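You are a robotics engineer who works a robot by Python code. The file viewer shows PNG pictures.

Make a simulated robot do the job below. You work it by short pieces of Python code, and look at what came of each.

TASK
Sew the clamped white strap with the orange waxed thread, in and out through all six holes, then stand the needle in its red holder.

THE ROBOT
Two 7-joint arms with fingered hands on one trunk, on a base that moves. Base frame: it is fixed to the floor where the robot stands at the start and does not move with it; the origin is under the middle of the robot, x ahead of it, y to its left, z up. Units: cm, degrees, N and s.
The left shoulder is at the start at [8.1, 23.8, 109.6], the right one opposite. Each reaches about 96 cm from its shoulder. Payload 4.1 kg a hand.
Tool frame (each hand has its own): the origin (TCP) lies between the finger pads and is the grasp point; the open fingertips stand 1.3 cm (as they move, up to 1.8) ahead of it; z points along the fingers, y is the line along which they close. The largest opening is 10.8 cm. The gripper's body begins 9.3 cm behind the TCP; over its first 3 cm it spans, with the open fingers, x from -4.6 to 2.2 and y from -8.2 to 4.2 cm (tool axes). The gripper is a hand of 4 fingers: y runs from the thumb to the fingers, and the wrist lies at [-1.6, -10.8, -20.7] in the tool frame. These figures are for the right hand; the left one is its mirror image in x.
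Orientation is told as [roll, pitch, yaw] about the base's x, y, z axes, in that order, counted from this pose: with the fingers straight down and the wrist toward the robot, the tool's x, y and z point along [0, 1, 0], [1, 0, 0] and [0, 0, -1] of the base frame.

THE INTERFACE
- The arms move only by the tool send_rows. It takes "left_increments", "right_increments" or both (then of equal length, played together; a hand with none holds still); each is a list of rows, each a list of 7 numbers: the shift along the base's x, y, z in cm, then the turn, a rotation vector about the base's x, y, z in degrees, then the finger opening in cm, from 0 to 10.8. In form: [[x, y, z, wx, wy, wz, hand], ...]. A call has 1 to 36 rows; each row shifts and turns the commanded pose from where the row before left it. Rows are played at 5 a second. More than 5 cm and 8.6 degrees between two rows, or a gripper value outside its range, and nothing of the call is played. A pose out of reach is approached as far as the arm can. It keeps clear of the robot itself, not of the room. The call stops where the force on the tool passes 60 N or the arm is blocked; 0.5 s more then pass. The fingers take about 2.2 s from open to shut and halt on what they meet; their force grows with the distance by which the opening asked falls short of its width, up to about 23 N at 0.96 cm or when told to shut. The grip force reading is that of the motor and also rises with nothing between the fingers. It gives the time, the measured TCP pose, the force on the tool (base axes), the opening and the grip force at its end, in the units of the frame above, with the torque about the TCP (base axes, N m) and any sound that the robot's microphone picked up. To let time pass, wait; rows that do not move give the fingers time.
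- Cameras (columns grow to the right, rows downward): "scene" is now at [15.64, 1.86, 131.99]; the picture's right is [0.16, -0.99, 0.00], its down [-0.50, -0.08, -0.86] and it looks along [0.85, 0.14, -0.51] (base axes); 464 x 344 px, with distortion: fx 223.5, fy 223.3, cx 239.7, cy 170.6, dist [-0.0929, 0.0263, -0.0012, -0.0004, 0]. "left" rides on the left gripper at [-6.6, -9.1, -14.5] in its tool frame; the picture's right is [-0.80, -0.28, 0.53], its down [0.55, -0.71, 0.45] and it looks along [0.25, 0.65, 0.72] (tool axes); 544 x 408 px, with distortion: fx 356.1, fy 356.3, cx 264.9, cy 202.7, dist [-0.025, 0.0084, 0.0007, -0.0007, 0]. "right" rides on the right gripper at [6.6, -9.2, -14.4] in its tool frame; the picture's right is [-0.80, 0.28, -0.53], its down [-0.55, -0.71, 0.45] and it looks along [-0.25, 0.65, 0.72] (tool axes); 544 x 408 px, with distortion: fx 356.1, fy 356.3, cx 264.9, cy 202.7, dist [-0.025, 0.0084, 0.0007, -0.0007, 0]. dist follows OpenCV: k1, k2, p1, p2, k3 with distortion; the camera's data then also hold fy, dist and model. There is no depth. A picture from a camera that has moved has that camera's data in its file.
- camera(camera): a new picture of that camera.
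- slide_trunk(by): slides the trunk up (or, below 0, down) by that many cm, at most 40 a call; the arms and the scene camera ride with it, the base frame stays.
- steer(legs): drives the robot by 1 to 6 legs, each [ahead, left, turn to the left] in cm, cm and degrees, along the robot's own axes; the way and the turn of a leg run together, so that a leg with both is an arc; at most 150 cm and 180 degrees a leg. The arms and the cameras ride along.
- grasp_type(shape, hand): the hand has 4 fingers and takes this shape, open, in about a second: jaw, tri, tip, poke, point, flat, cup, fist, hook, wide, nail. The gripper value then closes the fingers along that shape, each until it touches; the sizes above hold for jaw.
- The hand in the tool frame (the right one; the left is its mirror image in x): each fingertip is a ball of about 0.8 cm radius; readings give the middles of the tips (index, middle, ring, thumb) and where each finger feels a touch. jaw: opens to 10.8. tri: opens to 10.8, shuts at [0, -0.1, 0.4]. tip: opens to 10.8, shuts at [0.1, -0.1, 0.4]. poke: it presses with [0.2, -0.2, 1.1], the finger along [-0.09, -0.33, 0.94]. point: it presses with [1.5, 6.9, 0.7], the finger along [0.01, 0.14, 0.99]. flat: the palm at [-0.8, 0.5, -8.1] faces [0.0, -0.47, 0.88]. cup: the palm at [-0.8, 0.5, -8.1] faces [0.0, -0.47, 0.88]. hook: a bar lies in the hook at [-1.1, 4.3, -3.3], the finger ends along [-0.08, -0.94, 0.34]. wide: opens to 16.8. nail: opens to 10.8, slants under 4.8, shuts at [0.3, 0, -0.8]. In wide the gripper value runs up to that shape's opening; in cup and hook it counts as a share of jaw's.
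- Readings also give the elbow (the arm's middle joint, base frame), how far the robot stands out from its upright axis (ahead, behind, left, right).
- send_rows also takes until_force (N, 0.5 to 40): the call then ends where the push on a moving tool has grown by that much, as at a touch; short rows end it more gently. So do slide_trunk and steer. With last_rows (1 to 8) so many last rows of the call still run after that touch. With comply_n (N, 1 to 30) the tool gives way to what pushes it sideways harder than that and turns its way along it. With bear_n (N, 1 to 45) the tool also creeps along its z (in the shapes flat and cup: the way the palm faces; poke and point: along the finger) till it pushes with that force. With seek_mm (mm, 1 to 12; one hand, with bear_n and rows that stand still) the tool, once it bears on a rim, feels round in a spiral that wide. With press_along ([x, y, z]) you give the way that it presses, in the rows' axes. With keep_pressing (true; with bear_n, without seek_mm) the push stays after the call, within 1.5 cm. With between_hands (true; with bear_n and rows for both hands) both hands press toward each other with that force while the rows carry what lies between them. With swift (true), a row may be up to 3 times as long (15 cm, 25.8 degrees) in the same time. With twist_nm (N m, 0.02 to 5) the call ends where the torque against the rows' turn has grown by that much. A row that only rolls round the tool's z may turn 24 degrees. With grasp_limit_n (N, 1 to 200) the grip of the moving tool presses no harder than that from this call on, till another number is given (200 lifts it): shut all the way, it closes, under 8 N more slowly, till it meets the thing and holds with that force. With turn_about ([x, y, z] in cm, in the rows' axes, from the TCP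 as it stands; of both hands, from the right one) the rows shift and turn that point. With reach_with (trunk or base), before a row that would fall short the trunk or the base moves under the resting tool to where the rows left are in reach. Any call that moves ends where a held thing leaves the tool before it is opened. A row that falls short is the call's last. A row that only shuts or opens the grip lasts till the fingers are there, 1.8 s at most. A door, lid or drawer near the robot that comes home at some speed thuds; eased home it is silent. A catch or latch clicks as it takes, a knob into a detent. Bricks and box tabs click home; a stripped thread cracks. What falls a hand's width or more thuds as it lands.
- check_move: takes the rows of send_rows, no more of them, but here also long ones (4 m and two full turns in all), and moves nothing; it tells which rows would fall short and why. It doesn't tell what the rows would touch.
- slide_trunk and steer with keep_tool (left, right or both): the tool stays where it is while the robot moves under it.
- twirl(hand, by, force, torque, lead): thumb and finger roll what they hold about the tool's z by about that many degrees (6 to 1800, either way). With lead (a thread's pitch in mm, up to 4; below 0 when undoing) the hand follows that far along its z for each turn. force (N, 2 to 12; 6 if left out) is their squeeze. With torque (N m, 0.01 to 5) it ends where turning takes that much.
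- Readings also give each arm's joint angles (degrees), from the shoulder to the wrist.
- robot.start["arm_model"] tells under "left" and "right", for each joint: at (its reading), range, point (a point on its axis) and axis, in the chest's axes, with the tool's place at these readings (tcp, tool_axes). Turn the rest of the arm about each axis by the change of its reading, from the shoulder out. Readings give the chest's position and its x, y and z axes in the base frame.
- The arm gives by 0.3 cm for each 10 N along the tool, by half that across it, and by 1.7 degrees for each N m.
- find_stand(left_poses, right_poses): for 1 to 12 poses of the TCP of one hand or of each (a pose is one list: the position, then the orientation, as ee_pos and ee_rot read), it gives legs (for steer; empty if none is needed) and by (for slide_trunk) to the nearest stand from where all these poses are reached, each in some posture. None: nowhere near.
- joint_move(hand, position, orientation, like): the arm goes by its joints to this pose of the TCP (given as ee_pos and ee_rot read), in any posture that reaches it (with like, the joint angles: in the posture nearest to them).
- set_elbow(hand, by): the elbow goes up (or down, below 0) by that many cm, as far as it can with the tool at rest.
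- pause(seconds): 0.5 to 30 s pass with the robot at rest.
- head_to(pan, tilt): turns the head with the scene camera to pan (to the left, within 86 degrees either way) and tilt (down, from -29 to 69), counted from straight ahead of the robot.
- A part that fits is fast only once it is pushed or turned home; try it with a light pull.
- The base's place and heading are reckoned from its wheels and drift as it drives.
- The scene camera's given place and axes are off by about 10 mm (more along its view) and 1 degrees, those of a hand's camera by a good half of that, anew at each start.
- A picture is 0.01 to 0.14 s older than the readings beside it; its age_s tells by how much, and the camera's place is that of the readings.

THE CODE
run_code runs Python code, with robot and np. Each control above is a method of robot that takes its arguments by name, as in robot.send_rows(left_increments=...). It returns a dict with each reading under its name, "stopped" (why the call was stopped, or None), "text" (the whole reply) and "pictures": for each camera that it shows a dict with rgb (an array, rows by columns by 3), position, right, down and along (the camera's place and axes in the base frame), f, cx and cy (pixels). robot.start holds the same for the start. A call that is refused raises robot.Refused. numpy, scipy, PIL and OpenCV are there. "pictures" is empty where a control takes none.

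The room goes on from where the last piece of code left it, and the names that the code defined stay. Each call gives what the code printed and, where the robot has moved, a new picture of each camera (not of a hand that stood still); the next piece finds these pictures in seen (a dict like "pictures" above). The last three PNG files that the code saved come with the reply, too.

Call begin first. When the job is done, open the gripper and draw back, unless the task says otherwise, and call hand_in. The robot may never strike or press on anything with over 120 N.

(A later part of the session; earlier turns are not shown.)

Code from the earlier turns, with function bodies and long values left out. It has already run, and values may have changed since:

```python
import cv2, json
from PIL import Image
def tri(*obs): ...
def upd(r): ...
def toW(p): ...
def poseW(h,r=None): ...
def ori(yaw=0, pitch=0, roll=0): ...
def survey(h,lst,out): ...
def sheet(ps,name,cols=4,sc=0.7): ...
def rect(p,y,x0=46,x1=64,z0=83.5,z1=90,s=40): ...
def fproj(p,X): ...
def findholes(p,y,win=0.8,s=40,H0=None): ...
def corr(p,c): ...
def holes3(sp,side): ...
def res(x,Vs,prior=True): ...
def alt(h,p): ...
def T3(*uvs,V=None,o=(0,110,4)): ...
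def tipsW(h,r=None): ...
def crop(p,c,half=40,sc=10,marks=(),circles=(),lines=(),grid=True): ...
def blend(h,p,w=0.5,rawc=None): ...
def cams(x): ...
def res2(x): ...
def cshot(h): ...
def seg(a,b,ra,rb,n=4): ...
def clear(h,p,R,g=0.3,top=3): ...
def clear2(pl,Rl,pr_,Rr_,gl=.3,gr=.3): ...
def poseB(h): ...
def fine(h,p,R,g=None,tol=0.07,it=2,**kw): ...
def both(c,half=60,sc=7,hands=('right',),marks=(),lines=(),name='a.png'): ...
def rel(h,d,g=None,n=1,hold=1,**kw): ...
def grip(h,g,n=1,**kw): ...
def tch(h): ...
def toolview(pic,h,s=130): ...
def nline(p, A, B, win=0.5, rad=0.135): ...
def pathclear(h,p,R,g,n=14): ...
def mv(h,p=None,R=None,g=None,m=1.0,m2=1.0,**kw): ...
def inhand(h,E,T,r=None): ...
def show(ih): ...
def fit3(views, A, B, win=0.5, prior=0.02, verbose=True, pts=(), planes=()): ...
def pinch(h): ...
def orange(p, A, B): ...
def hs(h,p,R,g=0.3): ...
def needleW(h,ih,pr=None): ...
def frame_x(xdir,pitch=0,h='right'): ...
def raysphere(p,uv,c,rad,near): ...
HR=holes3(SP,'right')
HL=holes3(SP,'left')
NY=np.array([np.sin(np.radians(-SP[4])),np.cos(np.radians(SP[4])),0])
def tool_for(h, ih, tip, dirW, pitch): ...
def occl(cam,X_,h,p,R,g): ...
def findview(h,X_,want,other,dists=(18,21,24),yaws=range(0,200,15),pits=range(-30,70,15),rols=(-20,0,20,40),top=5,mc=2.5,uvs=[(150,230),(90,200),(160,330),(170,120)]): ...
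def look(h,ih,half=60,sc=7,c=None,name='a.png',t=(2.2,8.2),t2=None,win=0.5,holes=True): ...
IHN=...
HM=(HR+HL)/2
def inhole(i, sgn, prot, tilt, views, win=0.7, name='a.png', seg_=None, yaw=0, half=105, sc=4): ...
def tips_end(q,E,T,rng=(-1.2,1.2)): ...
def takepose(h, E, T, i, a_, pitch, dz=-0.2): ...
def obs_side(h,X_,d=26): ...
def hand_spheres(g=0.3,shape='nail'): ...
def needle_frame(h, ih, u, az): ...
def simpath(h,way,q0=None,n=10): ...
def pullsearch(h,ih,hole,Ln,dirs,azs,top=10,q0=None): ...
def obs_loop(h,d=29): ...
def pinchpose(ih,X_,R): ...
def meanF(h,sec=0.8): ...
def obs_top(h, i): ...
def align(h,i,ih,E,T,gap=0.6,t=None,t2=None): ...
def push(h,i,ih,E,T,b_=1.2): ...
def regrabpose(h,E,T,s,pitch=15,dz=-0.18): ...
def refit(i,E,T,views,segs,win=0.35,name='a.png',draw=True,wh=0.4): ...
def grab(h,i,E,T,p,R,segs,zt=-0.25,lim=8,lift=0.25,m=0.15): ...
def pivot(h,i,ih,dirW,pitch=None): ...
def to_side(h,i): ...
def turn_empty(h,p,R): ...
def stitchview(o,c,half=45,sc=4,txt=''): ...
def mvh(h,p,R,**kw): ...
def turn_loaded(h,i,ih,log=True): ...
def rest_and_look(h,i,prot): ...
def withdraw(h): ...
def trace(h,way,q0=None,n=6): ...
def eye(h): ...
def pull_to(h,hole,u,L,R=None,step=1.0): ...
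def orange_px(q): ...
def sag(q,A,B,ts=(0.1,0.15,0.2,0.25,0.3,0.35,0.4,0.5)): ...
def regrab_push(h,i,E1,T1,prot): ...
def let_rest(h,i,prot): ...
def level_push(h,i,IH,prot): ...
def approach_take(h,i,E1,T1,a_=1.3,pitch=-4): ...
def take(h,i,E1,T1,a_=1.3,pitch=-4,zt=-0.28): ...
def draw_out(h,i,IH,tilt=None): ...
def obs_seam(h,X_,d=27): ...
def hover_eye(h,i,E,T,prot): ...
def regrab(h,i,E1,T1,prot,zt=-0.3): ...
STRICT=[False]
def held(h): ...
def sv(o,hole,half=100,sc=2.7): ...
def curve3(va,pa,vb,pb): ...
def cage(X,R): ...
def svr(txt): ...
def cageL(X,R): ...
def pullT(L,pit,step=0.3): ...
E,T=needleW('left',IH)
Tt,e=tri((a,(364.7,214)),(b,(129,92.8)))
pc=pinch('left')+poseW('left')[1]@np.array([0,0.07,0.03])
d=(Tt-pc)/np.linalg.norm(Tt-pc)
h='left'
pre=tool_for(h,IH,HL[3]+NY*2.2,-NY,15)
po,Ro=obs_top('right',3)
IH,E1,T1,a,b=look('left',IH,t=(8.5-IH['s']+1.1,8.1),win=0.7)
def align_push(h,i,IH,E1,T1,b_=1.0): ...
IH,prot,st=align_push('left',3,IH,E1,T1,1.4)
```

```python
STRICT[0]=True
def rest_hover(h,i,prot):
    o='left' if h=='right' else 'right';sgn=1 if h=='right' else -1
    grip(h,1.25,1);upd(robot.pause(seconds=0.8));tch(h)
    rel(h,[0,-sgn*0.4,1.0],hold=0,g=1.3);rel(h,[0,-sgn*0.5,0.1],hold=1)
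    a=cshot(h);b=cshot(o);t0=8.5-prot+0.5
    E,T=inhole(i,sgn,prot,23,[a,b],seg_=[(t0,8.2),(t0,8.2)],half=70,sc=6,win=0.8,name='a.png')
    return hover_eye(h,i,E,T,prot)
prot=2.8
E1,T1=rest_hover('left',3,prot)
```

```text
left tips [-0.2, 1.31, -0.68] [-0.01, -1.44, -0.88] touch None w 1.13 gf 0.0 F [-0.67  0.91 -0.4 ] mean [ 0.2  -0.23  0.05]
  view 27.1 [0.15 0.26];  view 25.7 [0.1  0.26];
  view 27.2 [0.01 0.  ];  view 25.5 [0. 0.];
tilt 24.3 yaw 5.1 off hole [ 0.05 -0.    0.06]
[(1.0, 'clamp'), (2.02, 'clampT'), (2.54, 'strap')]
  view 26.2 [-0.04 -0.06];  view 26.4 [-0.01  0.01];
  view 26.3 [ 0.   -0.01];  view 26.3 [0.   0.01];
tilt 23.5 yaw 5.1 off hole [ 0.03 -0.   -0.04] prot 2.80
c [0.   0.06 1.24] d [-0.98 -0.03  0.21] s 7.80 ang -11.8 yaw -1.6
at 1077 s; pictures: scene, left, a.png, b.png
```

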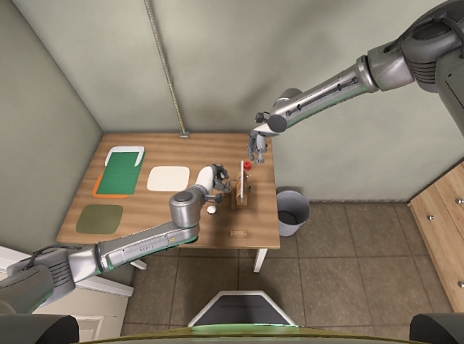

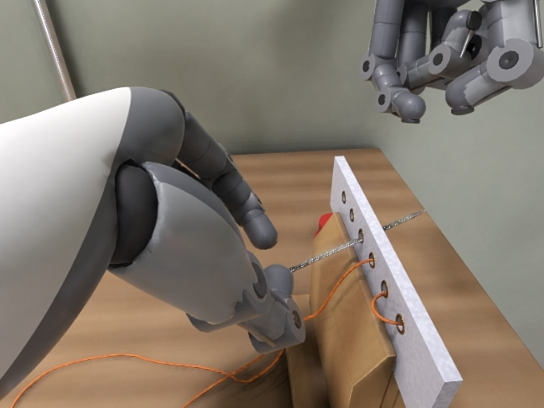

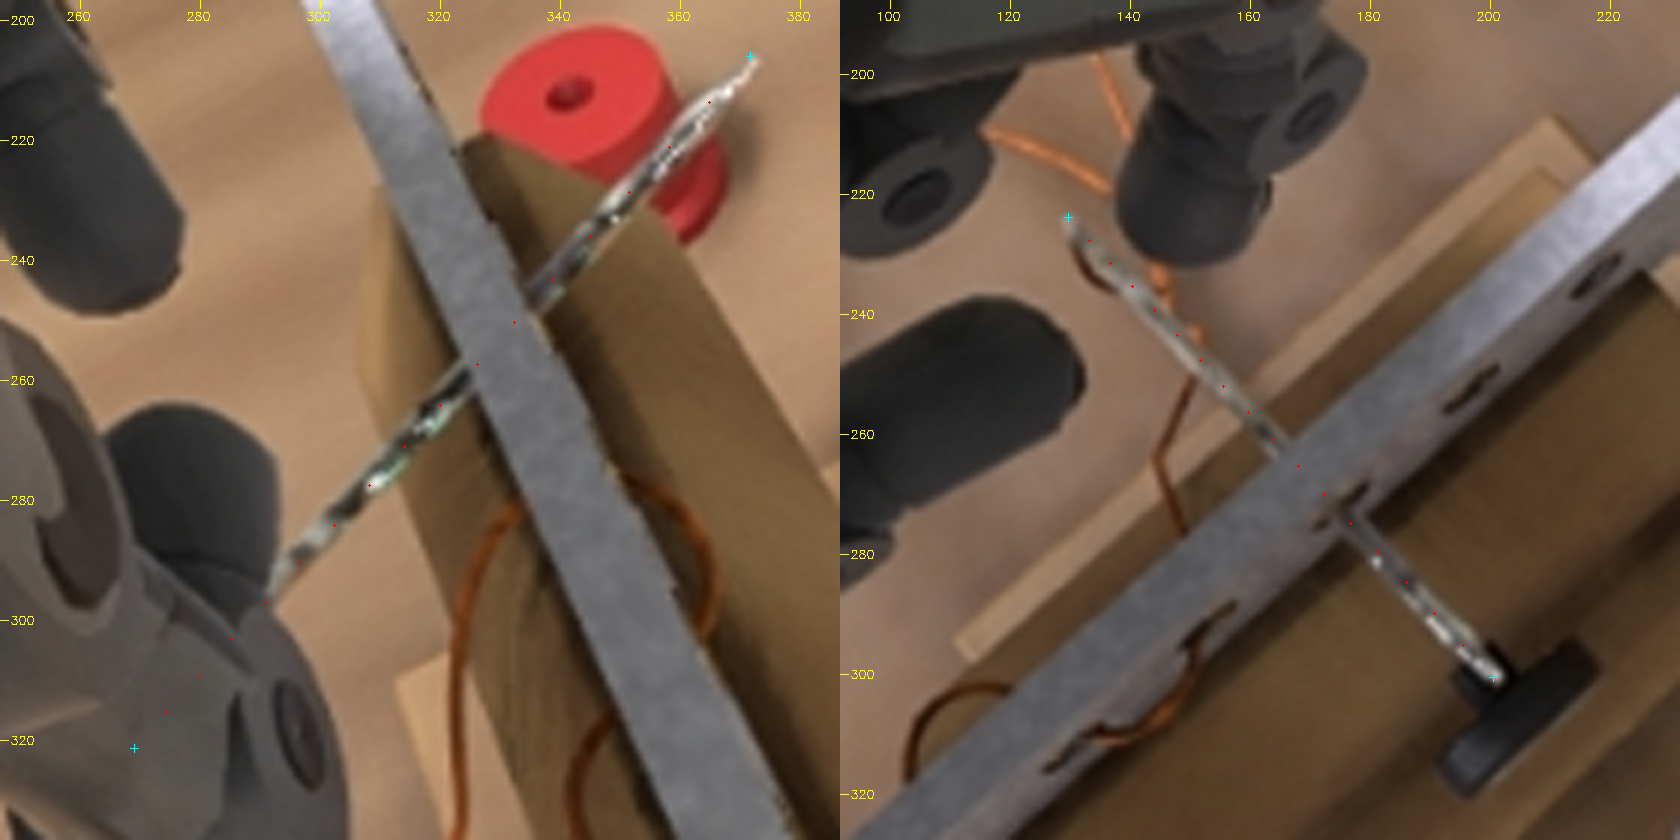

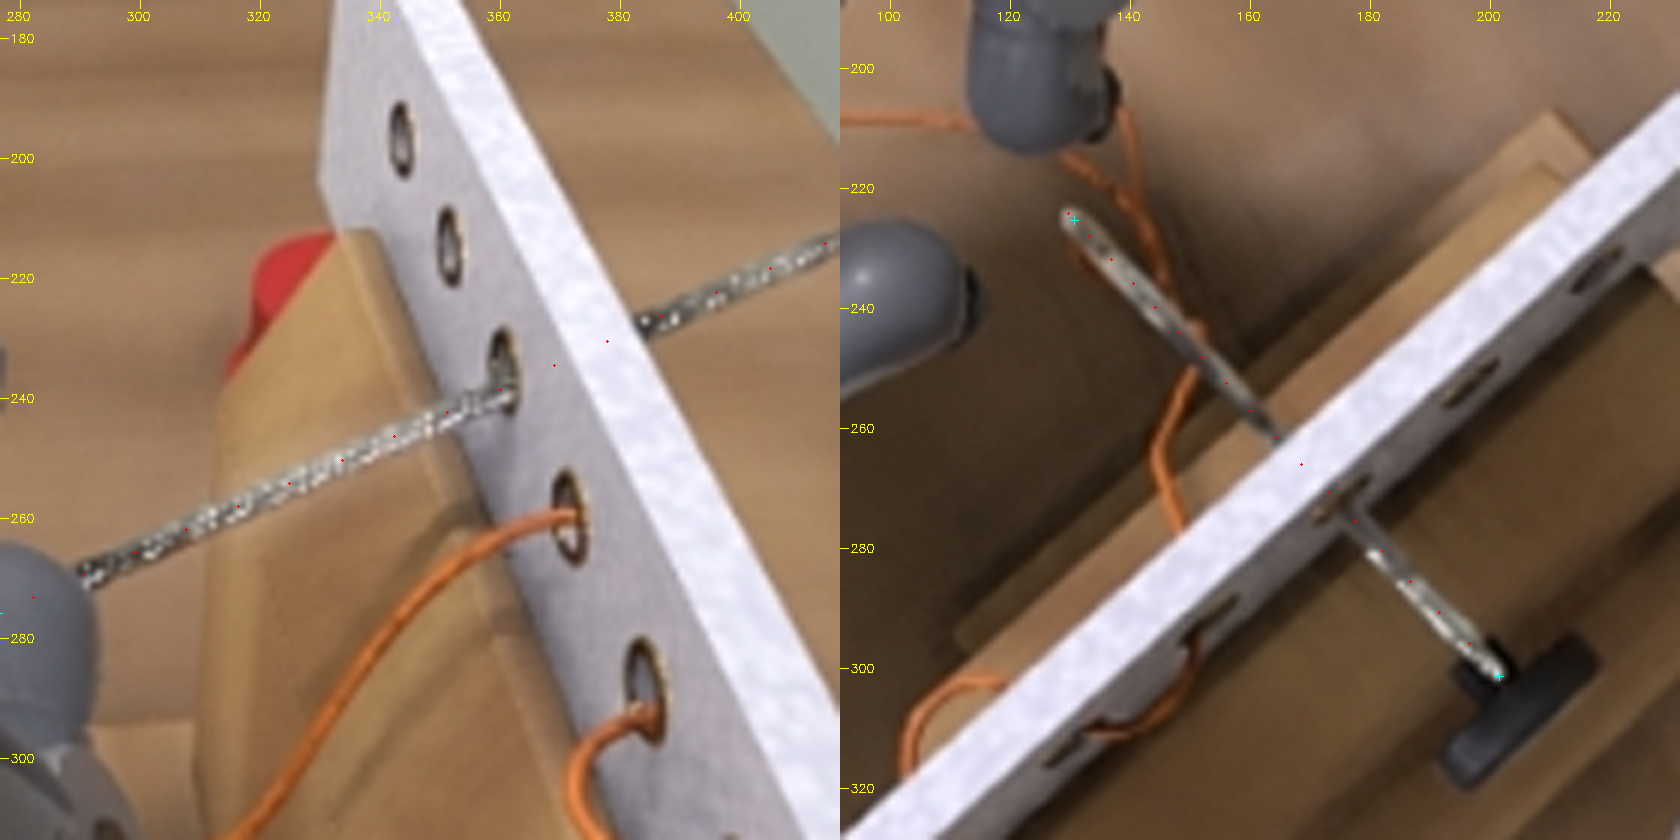

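```python
IH=regrab('left',3,E1,T1,prot,zt=-0.32)
IH,prot=level_push('left',3,IH,prot)
E1,T1=let_rest('left',3,prot)
```

```text
view 26.5 [-0.09 -0.09];  view 20.4 [0.03 0.  ];
  view 26.6 [ 0.01 -0.02];  view 20.5 [0.   0.01];
tilt 25.2 yaw 3.7 off hole [-0.01  0.   -0.09] prot 2.82
c [-0.3  -0.06 -0.24] d [-0.99 -0.03  0.17] s 7.33 ang -9.5 yaw -2.0
left tips [-0.26, 0.58, -0.7] [-0.3, -0.54, -0.95] touch [[-0.08, 0.22, -0.2], None, None, [-0.32, -0.06, -0.29]] w 0.0 gf 4.7 F [-0.6  0.7  1.1] mean [-0.03  0.39  0.66]
left tips [-0.26, 0.58, -0.7] [-0.3, -0.54, -0.95] touch [[-0.12, 0.19, -0.16], None, None, [-0.16, 0.16, -0.2]] w 0.0 gf 5.4 F [ 0.59 -0.79  0.3 ] mean None
  view 25.8 [0.28 0.16];  view 23.6 [0.23 0.13];
  view 26.0 [0. 0.];  view 23.8 [0.   0.01];
tilt 23.9 yaw -0.3 off hole [ 0.06 -0.    0.01] prot 2.76
c [-0.29  0.26 -0.05] d [-0.98 -0.1   0.17] s 7.24 ang -9.6 yaw -5.9
  view 27.8 [-0.02  0.05];  view 17.9 [0.08 0.21];
  view 27.8 [ 0.01 -0.02];  view 17.8 [-0.01  0.05];
tilt 1.7 yaw 1.8 off hole [ 0.12 -0.   -0.1 ] prot 2.59
c [-0.26  0.26  0.12] d [-0.99 -0.06  0.15] s 7.24 ang -8.5 yaw -3.6
left tips [-0.45, 0.62, -0.67] [-0.29, -0.54, -0.8] touch [[-0.25, 0.12, -0.14], None, None, [-0.33, 0.03, -0.19]] w 0.0 gf 5.1 F [-0.52  0.58 -0.2 ] mean None
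protrusion 5.639672966903649
5.639672966903649 None
left tips [-0.23, 1.49, -0.65] [-0.05, -1.45, -0.98] touch None w 1.54 gf 0.1 F [ 0.69 -0.1  -0.8 ] mean [ 0.15 -0.15  0.  ]
  view 27.4 [0.04 0.1 ];  view 28.0 [0.09 0.21];
  view 27.4 [0. 0.];  view 27.9 [0.01 0.  ];
tilt -23.5 yaw 1.9 off hole [ 0.05 -0.   -0.01]
at 1087 s; pictures: scene, left, b.png, a.png
```

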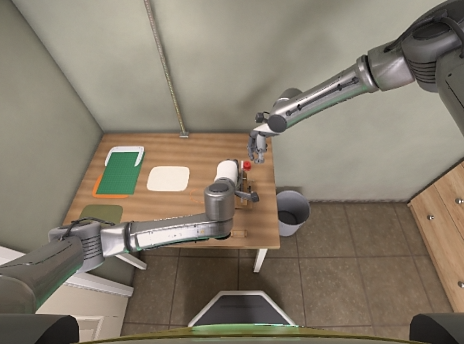

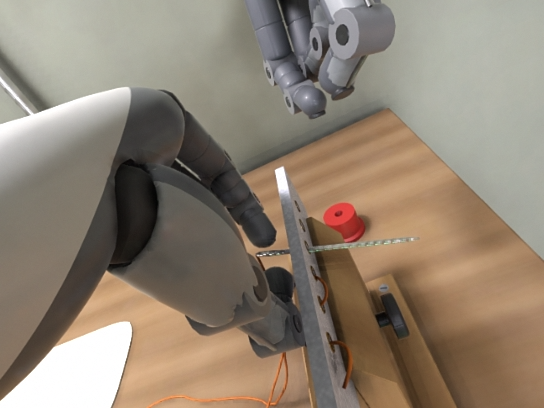

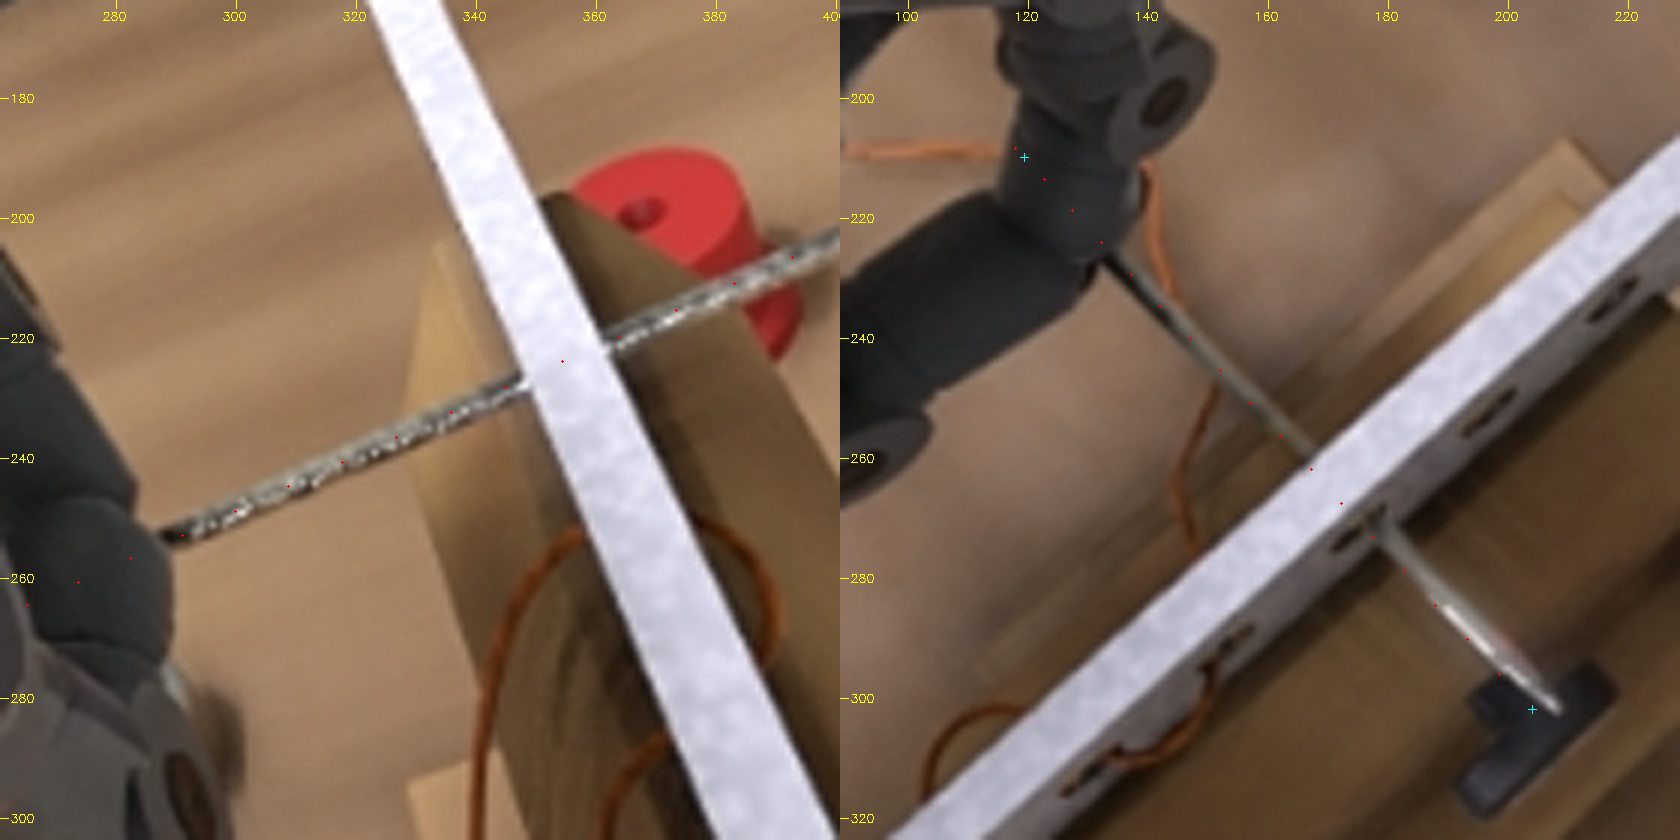

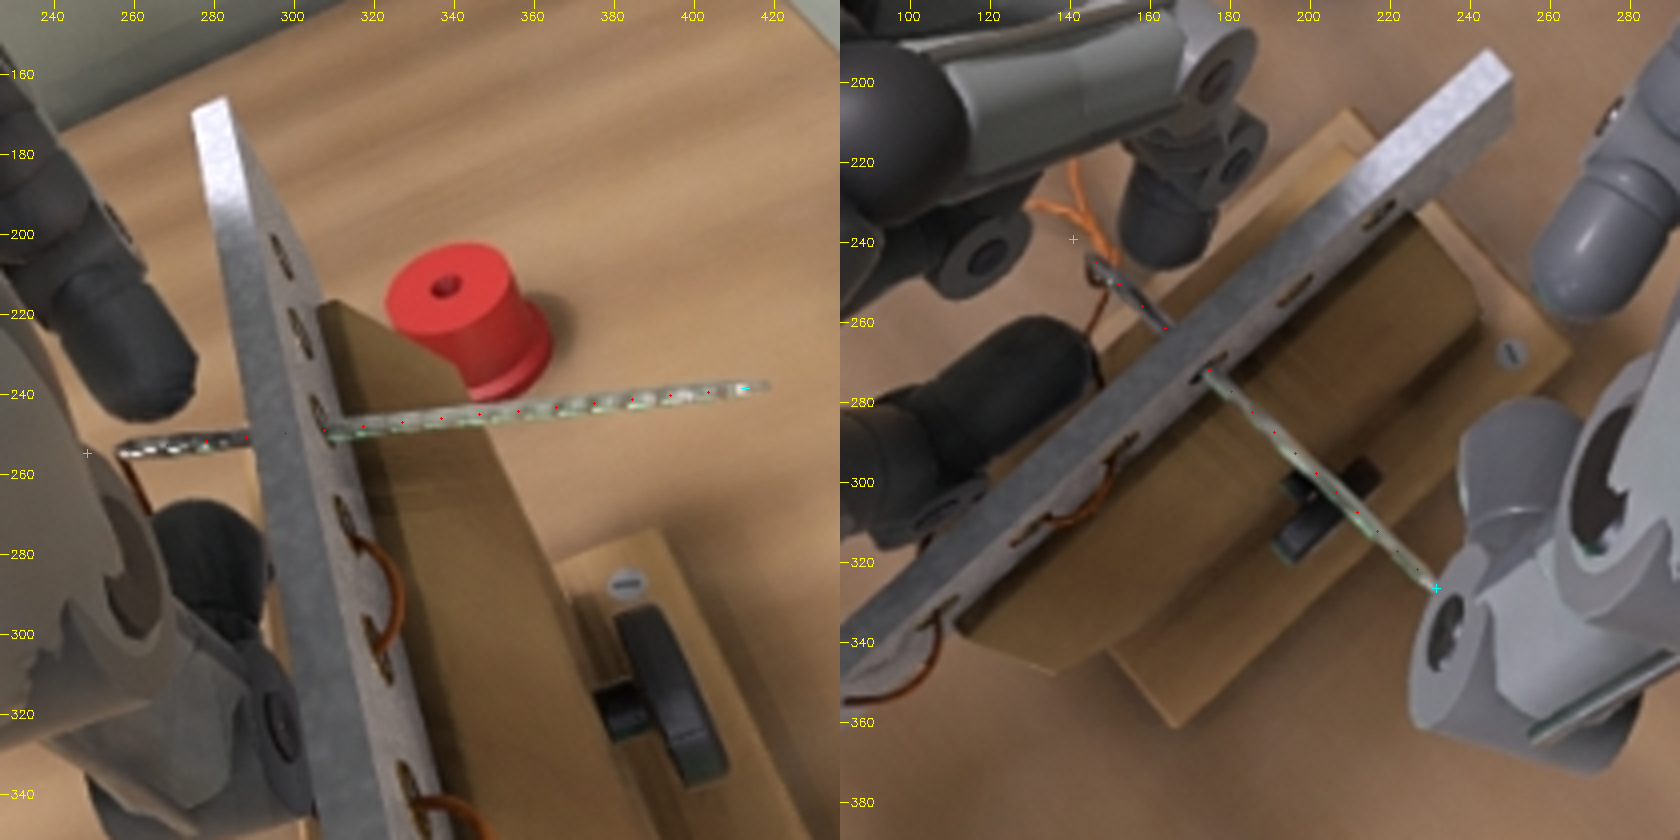

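```python
d=(T1-E1)/8.5;E1=E1+0.33*d;T1=T1+0.33*d
pt,Rt,s_=takepose('right',E1,T1,3,1.35,-4,dz=-0.18)
trace('right',[([53,-11,96],ori(100,0,0)),(pt-2.2*Rt[:,2]+[0,-3,3],Rt),(pt,Rt)])
E1,T1=approach_take('right',3,E1,T1,1.35)
```

```text
[ 53. -11.  96.] q [ 69.  54. -90. 110. 102. -37. -44.] margin 33 err 0.0 q6 [-25, -26, -28, -30, -33, -37] el [ 39. -47. 133.] [(10.77, 'strap')]
[56. -5. 92.] q [  66.   28.  -76.   77.  108.  -85. -126.] margin 30 err 0.0 q6 [-46, -56, -64, -72, -79, -85] el [ 44. -32. 124.] [(5.14, 'strap')]
[57. -2. 86.] q [  63.   19.  -76.   66.  103.  -85. -129.] margin 30 err 0.0 q6 [-85, -85, -85, -85, -85, -85] el [ 43. -27. 121.] [(0.34, 'strap')]
[56.6  -1.73 86.44] 4.3141972386394976 [(0.34, 'strap'), (0.45, 'clampT'), (1.7, 'clamp')]
  view 29.6 [-0.06 -0.06];  view 19.9 [-0.07 -0.06];
  view 29.6 [-0.01  0.01];  view 19.9 [-0.02  0.01];
tilt -23.4 yaw 2.0 off hole [-0.04  0.   -0.07] prot 5.79
c [-0.16  0.18  1.98] d [ 0.98 -0.02  0.19] s 4.64 ang 11.1 yaw -1.4
t 1101.5 stopped: None
  left [43.28  5.   87.48] [-25.5 -37.5  30.9] F [ 0.04 -0.41  0.4 ] w 1.41 gf 0.1 q [7.0, 22.6, -78.3, 96.6, -67.5, -85.8, 124.1] el [ 12.41  35.67 100.05]
  right [56.52 -2.29 88.65] [-12.4   3.5 178. ] F [ 0.06 -0.31 -0.1 ] w 1.29 gf 0.0 q [70.0, 23.2, -85.8, 71.3, 114.0, -77.7, -129.2] el [ 45.34 -28.42 125.73]
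  >> ["right joints allow a turn about the tool's z of: [140.0, -150.0]"]
at 1102 s; pictures: scene, right, left, a.png
```

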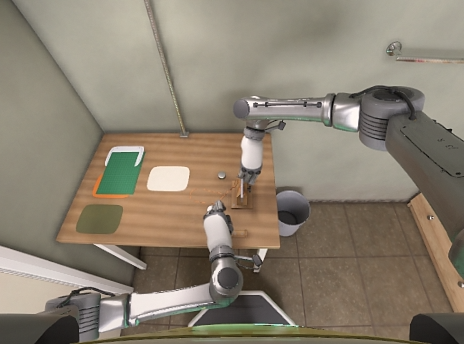

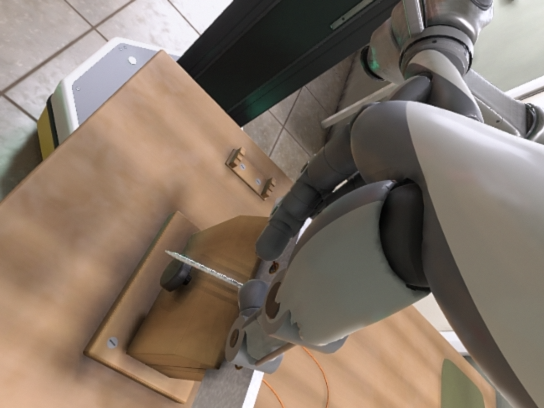

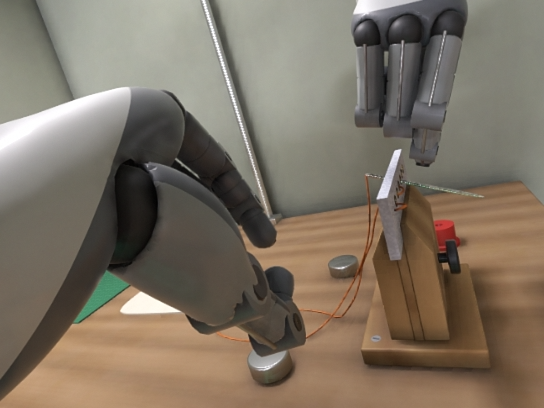

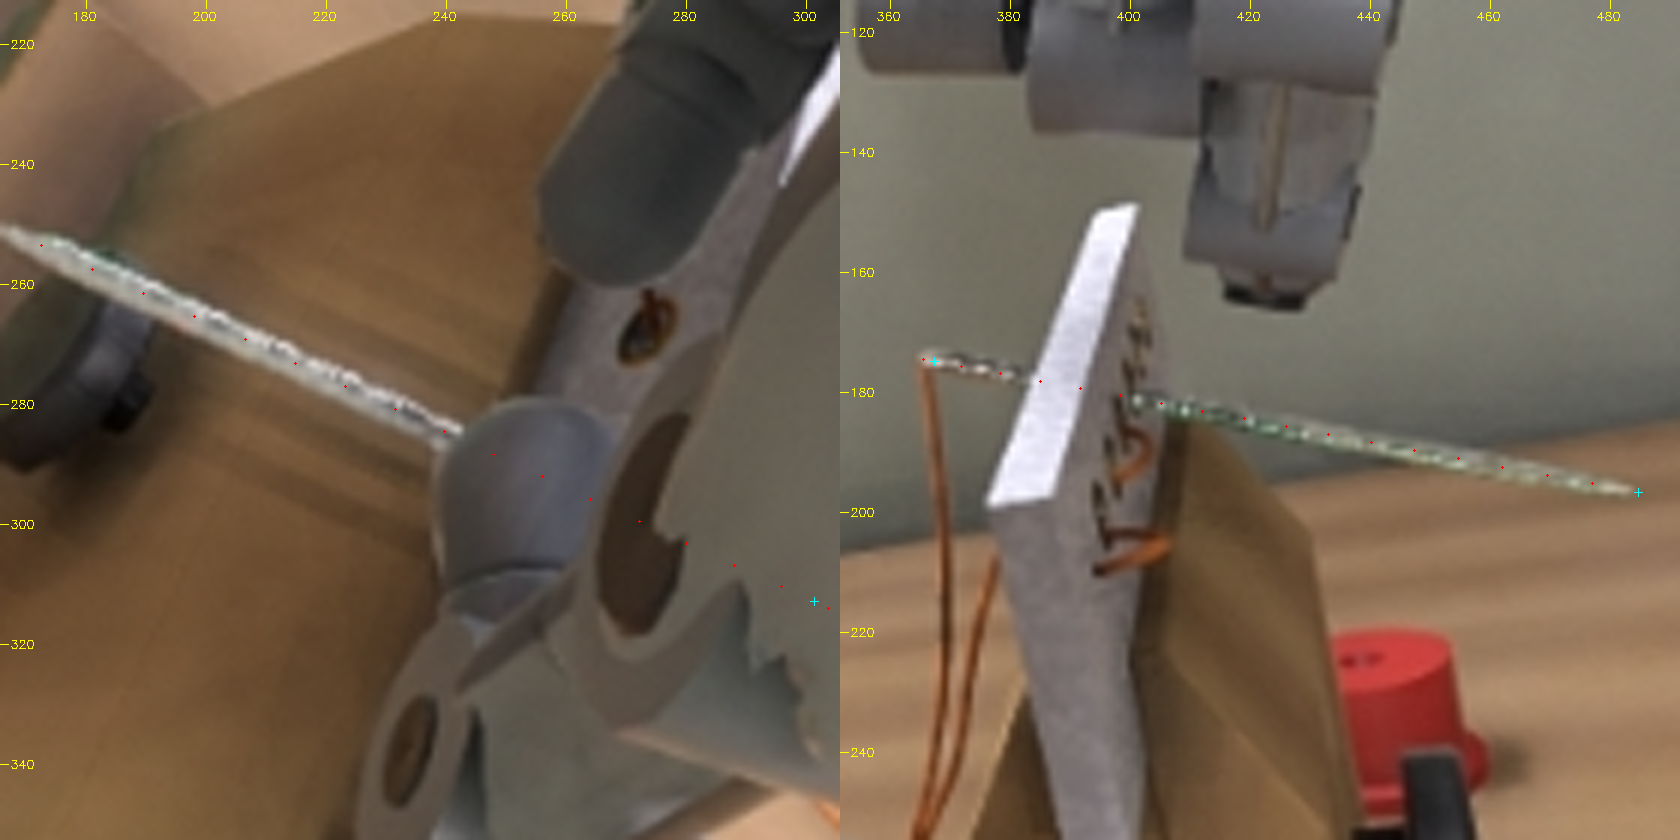

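```python
IH,E1,T1=take('right',3,E1,T1,1.35,zt=-0.3)
draw_out('right',3,IH,-16)
a=cshot('right');E,T=needleW('right',IH);Image.fromarray(crop(a,fproj(a,T)[0]+[35,10],60,7,lines=[(E,T)],marks=[T])).save('b.png')
mv('left',[44,14,93],ori(10,30,15),step=2.5);po,Ro=obs_loop('left',26);mv('left',po+[0.5,0,0.3],Ro,step=2.5)
```

```text
view 29.8 [0.03 0.03];  view 20.0 [-0.01  0.01];
  view 29.8 [0. 0.];  view 20.0 [-0.01  0.  ];
tilt -23.7 yaw 1.8 off hole [-0.01  0.   -0.04] prot 5.80
c [ 0.3   0.01 -0.38] d [ 0.98 -0.02  0.2 ] s 4.29 ang 11.4 yaw -1.3
right tips [0.39, 0.37, -0.76] [0.18, -0.72, -0.9] touch [[0.24, 0.02, -0.32], None, None, [0.17, -0.09, -0.33]] w 0.0 gf 4.7 F [-0.55 -0.32  1.8 ] mean [-0.09 -0.09  0.73]
right tips [0.36, 0.43, -0.83] [0.18, -0.72, -0.9] touch [[0.13, -0.05, -0.19], None, None, [0.07, -0.11, -0.13]] w 0.0 gf 3.3 F [0.24 0.27 0.1 ] mean None
  view 29.7 [-0.05 -0.02];  view 20.4 [0.16 0.3 ];
  view 29.7 [-0.01  0.01];  view 20.3 [-0.01  0.01];
tilt -21.1 yaw 3.4 off hole [-0.04  0.   -0.02] prot 5.81
c [ 0.25  0.06 -0.09] d [ 0.99 -0.05  0.16] s 4.20 ang 9.1 yaw -2.8
[(0.5, 'strap'), (0.59, 'strap'), (0.96, 'strap'), (1.06, 'strap'), (1.12, 'strap'), (1.39, 'strap'), (1.81, 'strap')]
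right tips [0.35, 0.56, -0.67] [0.27, -0.57, -0.96] touch [[0.05, 0.08, -0.19], None, None, [0.18, -0.02, -0.41]] w 0.0 gf 3.6 F [-0.75 -0.29  0.1 ] mean None
at 1114 s; pictures: scene, right, left, a.png, b.png
```

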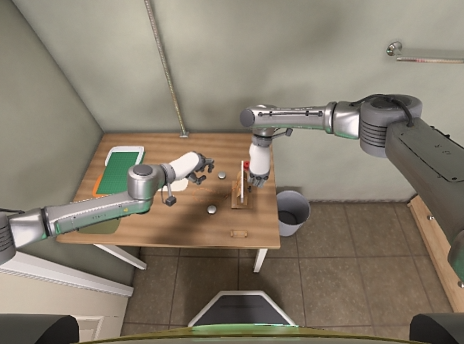

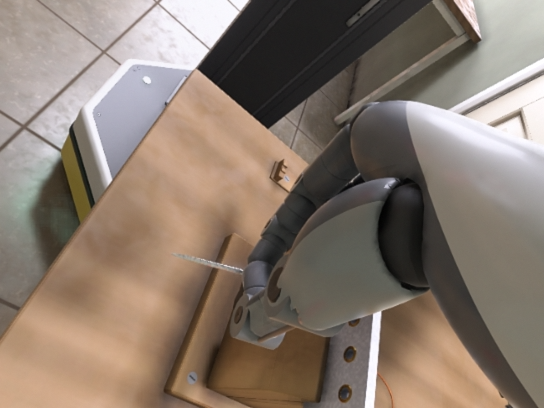

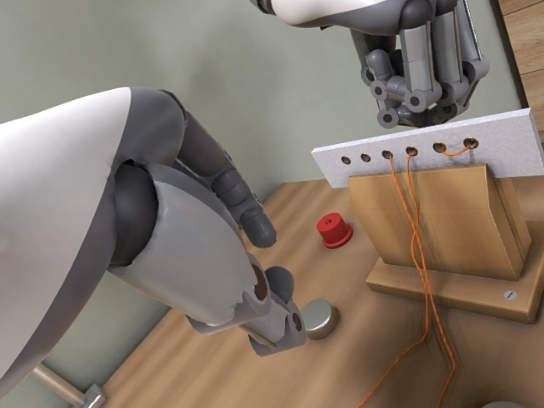

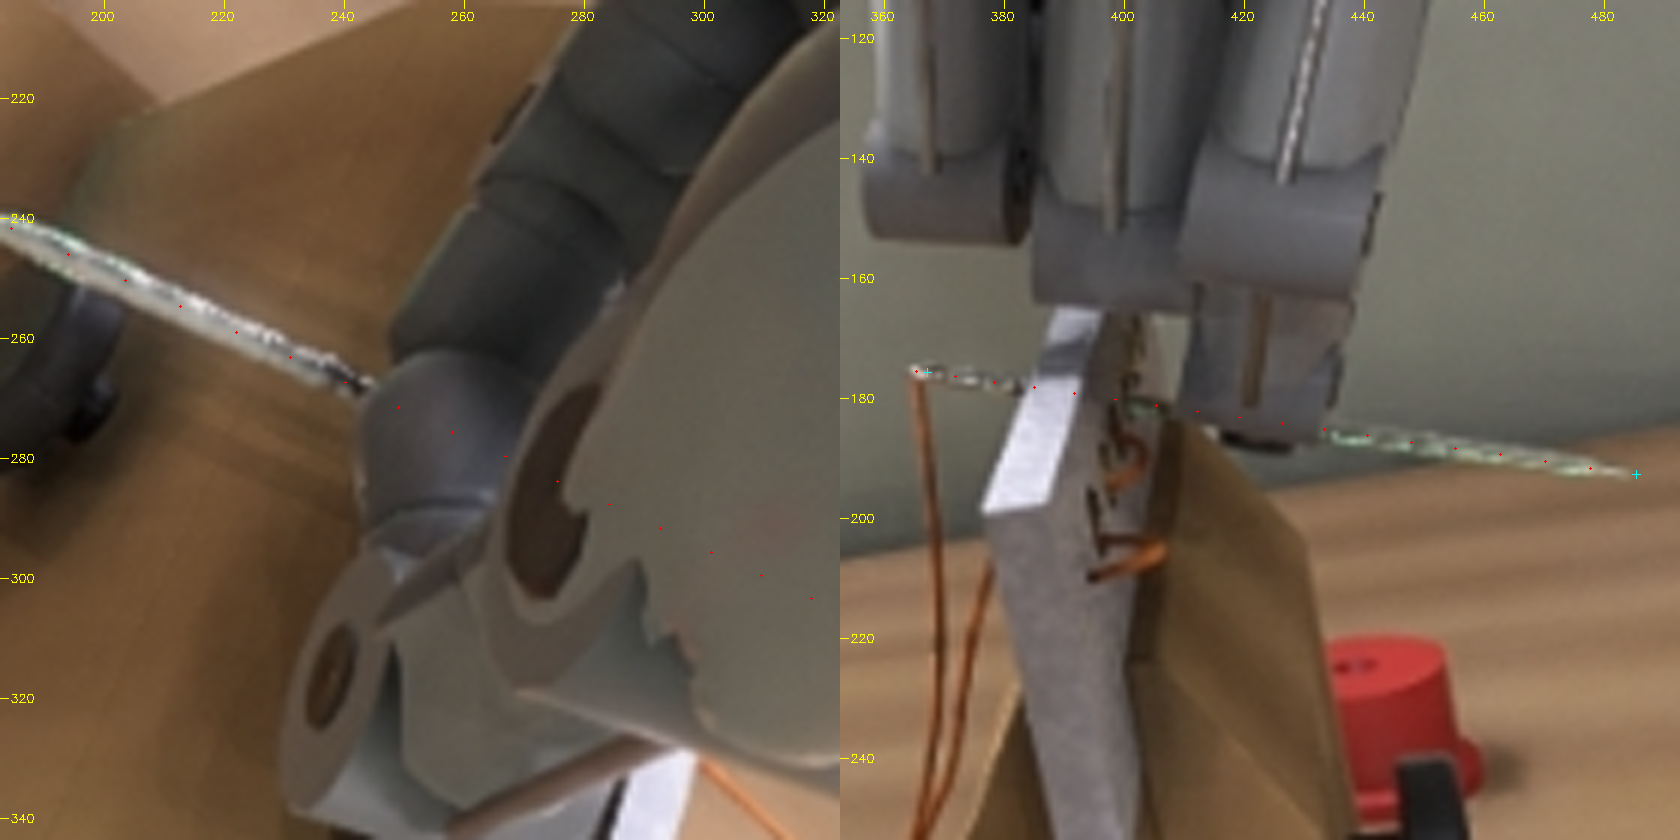

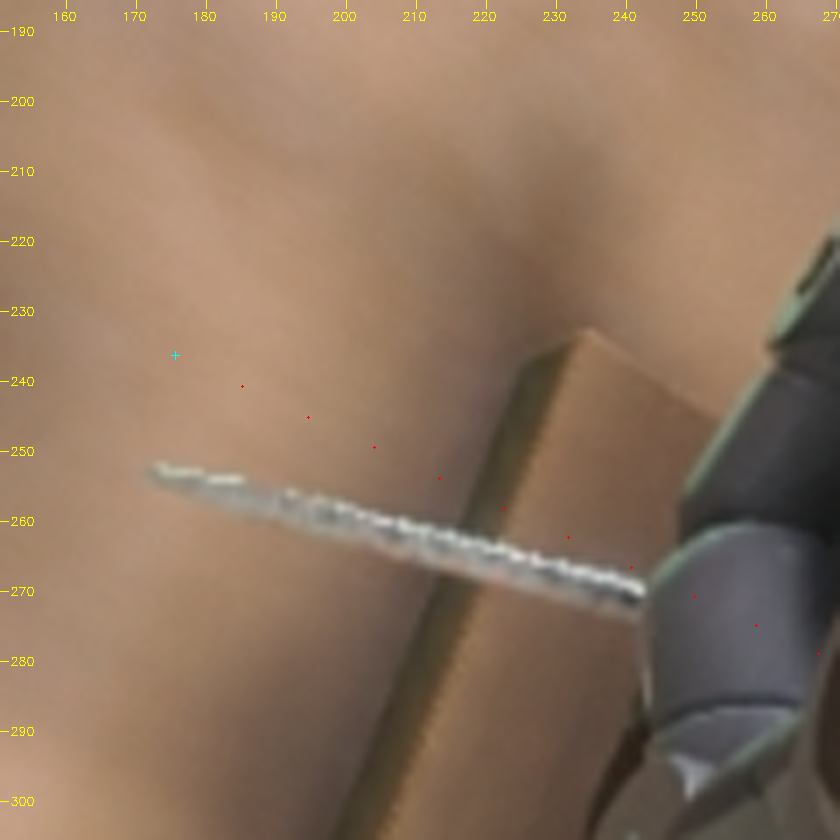

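```python
h='right'
IH=dict(c=np.array([0.25,0.03,-0.1]),d=np.array([0.955,-0.24,0.17]),s=4.3,ang=10,yaw=-14);IH['d']/=np.linalg.norm(IH['d'])
STRICT[0]=False
def tipuv(h):
    q=cshot(h);return cv2.resize(q['rgb'][195:295,150:270] if h=='right' else q['rgb'][195:295,270:390],None,fx=2.7,fy=2.7,interpolation=cv2.INTER_CUBIC)
UP=np.array([0.33,-0.5,0.8]);UP/=np.linalg.norm(UP)
mvh(h,[55,-10,90],poseW(h)[1],step=1.0)
turn_loaded(h,3,IH,log=False);tch(h);t0=tipuv(h)
trace(h,[(HR[3]+UP*L+[0,4,0],ori(5,pit,0)) for L,pit in ((22,22),(30,28),(42,36),(55,45))])
ims=[];cc=np.array([55.5,2.5,82.5])
sv('left',HR[3]);pull_to(h,HR[3],UP,23,ori(5,22,0),step=1);sv('left',HR[3]);pull_to(h,HR[3],UP,30,ori(5,28,0),step=1);sv('left',HR[3]);tch(h)
sheet(ims,'a.png',3,1);sheet([t0,tipuv(h)],'b.png',2,1)
```

```text
no touch on right
right tips [0.35, 0.56, -0.67] [0.41, -0.53, -0.96] touch None w 0.0 gf 3.6 F [-0.47 -0.44  0.2 ] mean None
[ 64.  -8. 105.] q [ 43.  38. -67. 116.  -4. -78.  80.] margin 26 err 0.0 q6 [-74, -76, -77, -77, -78, -78] el [ 34. -42. 115.] [(17.04, 'strap')]
[ 66. -12. 111.] q [ 43.  43. -60. 120.  -4. -75.  77.] margin 24 err 0.0 q6 [-78, -77, -77, -76, -76, -75] el [ 34. -45. 117.] [(19.57, 'back')]
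[ 70. -18. 121.] q [ 45.  52. -52. 121.   0. -68.  74.] margin 23 err 0.0 q6 [-74, -73, -72, -71, -70, -68] el [ 33. -49. 122.] [(16.37, 'back')]
[ 75. -24. 131.] q [ 48.  59. -43. 116.   4. -57.  72.] margin 24 err 0.0 q6 [-67, -65, -63, -61, -59, -57] el [ 32. -52. 127.] [(12.56, 'back')]
no touch on right
no touch on right
right tips [0.35, 0.56, -0.67] [0.41, -0.53, -0.96] touch None w 0.0 gf 4.1 F [-0.55 -0.32  0.1 ] mean None
at 1134 s; pictures: scene, right, a.png, b.png
```

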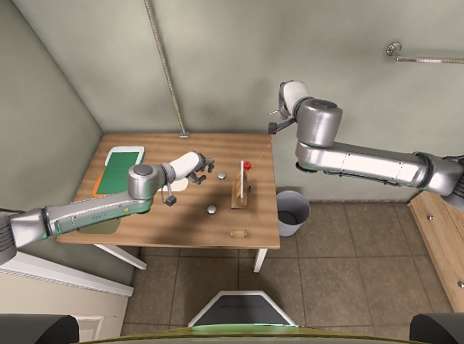

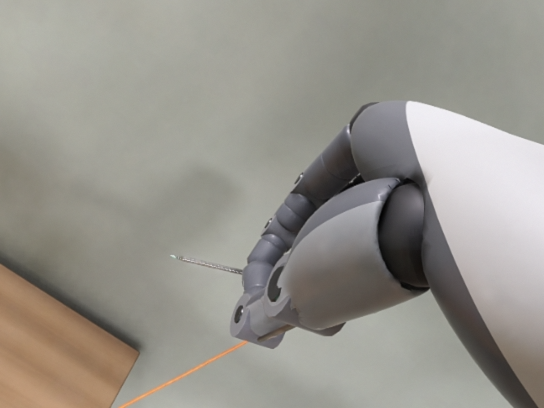

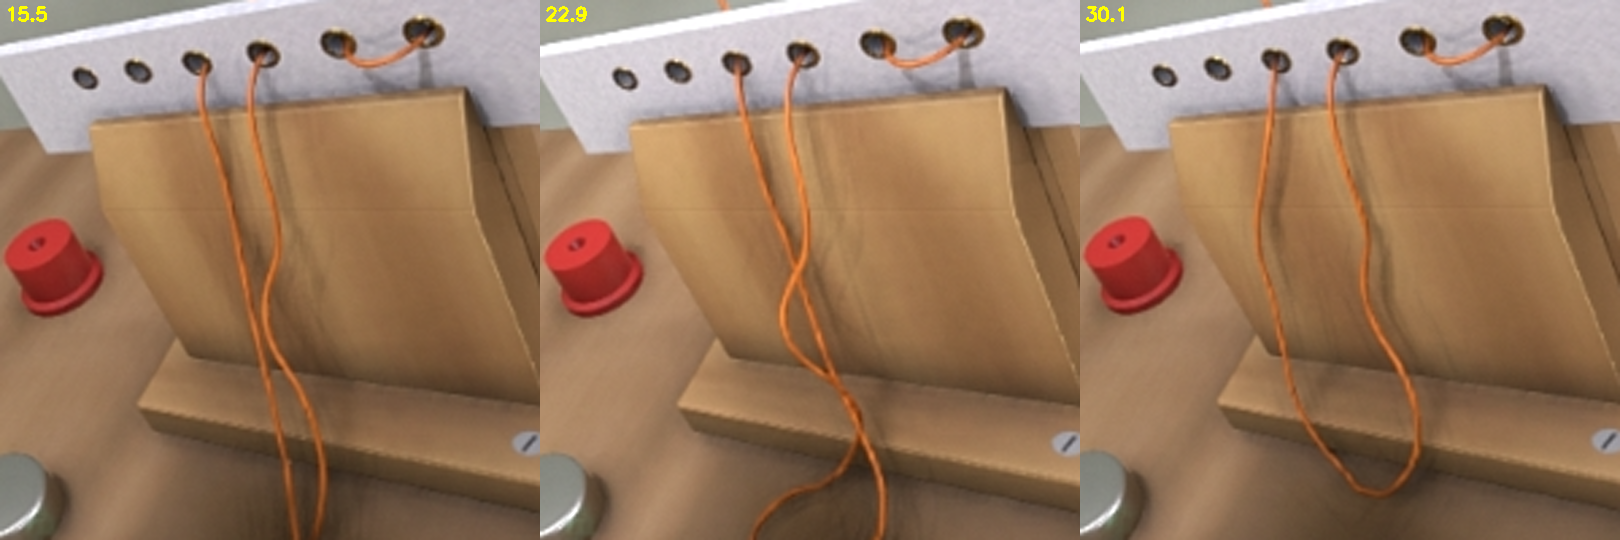

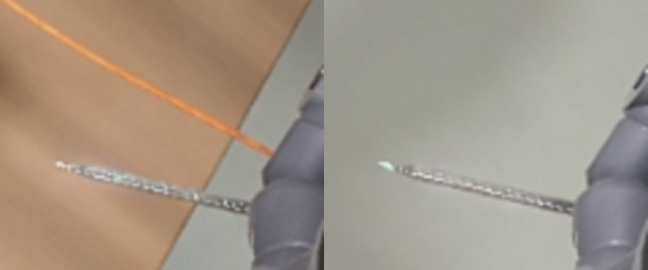

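```python
ims=[];ts=[];cc=np.array([55.5,1.5,84.5])
for L,pit in [(37,33),(43,37),(48,40)]:
    pull_to(h,HR[3],UP,L,ori(5,pit,0),step=0.7);sv('left',HR[3],half=68,sc=4);ts.append(tipuv(h))
sheet(ims,'a.png',3,1);sheet(ts,'b.png',3,1)
```

```text
no touch on right
no touch on right
no touch on right
at 1141 s; pictures: scene, right, a.png, b.png
```

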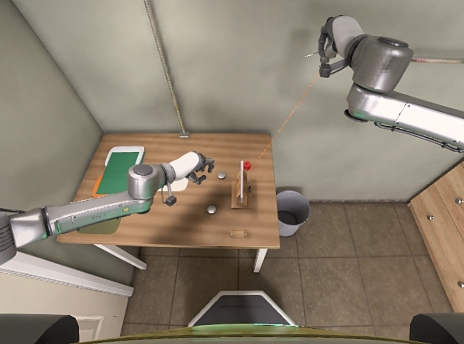

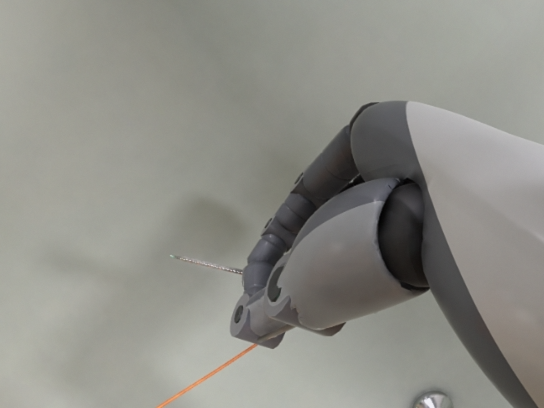

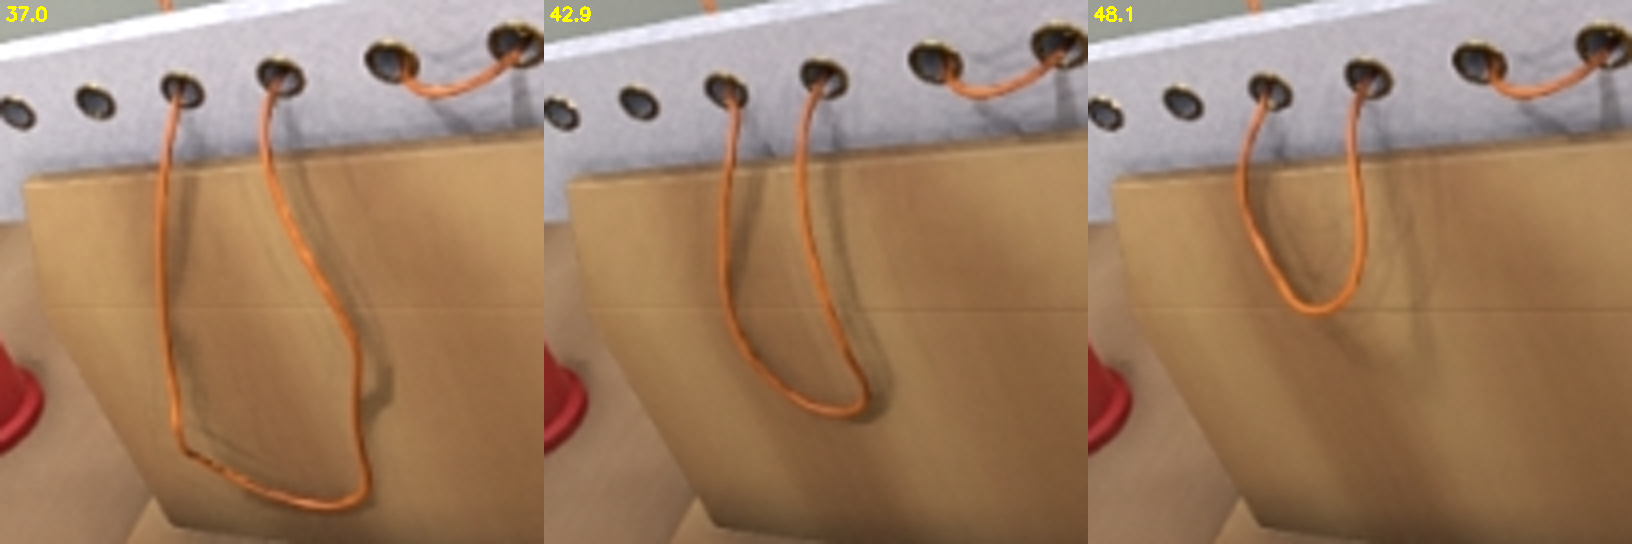

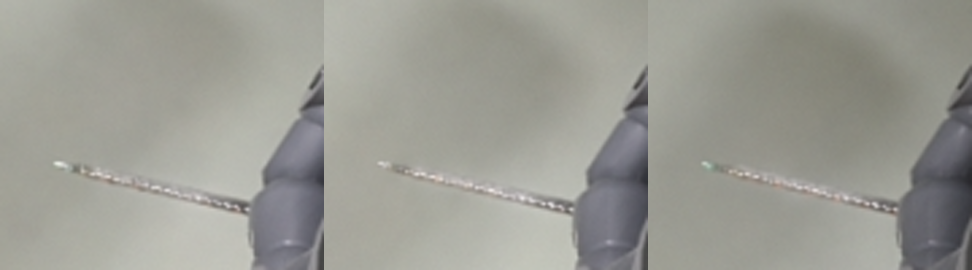

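```python
po,Ro=obs_seam('left',np.array([53.3,-1.6,87.4]));mv('left',po+[0,3,1],Ro,step=2);mv('left',po,Ro,step=2)
ims=[];cc=np.array([53.3,0,87.3])
for L in (50,51.2,52,52.6):
    pull_to(h,HR[3],UP,L,ori(5,42,0),step=0.2);upd(robot.pause(seconds=0.5));sv('left',HR[3],half=60,sc=4.5)
sheet(ims,'a.png',2,1)
```

```text
no touch on right
no touch on right
no touch on right
no touch on right
at 1155 s; pictures: scene, right, left, a.png
```

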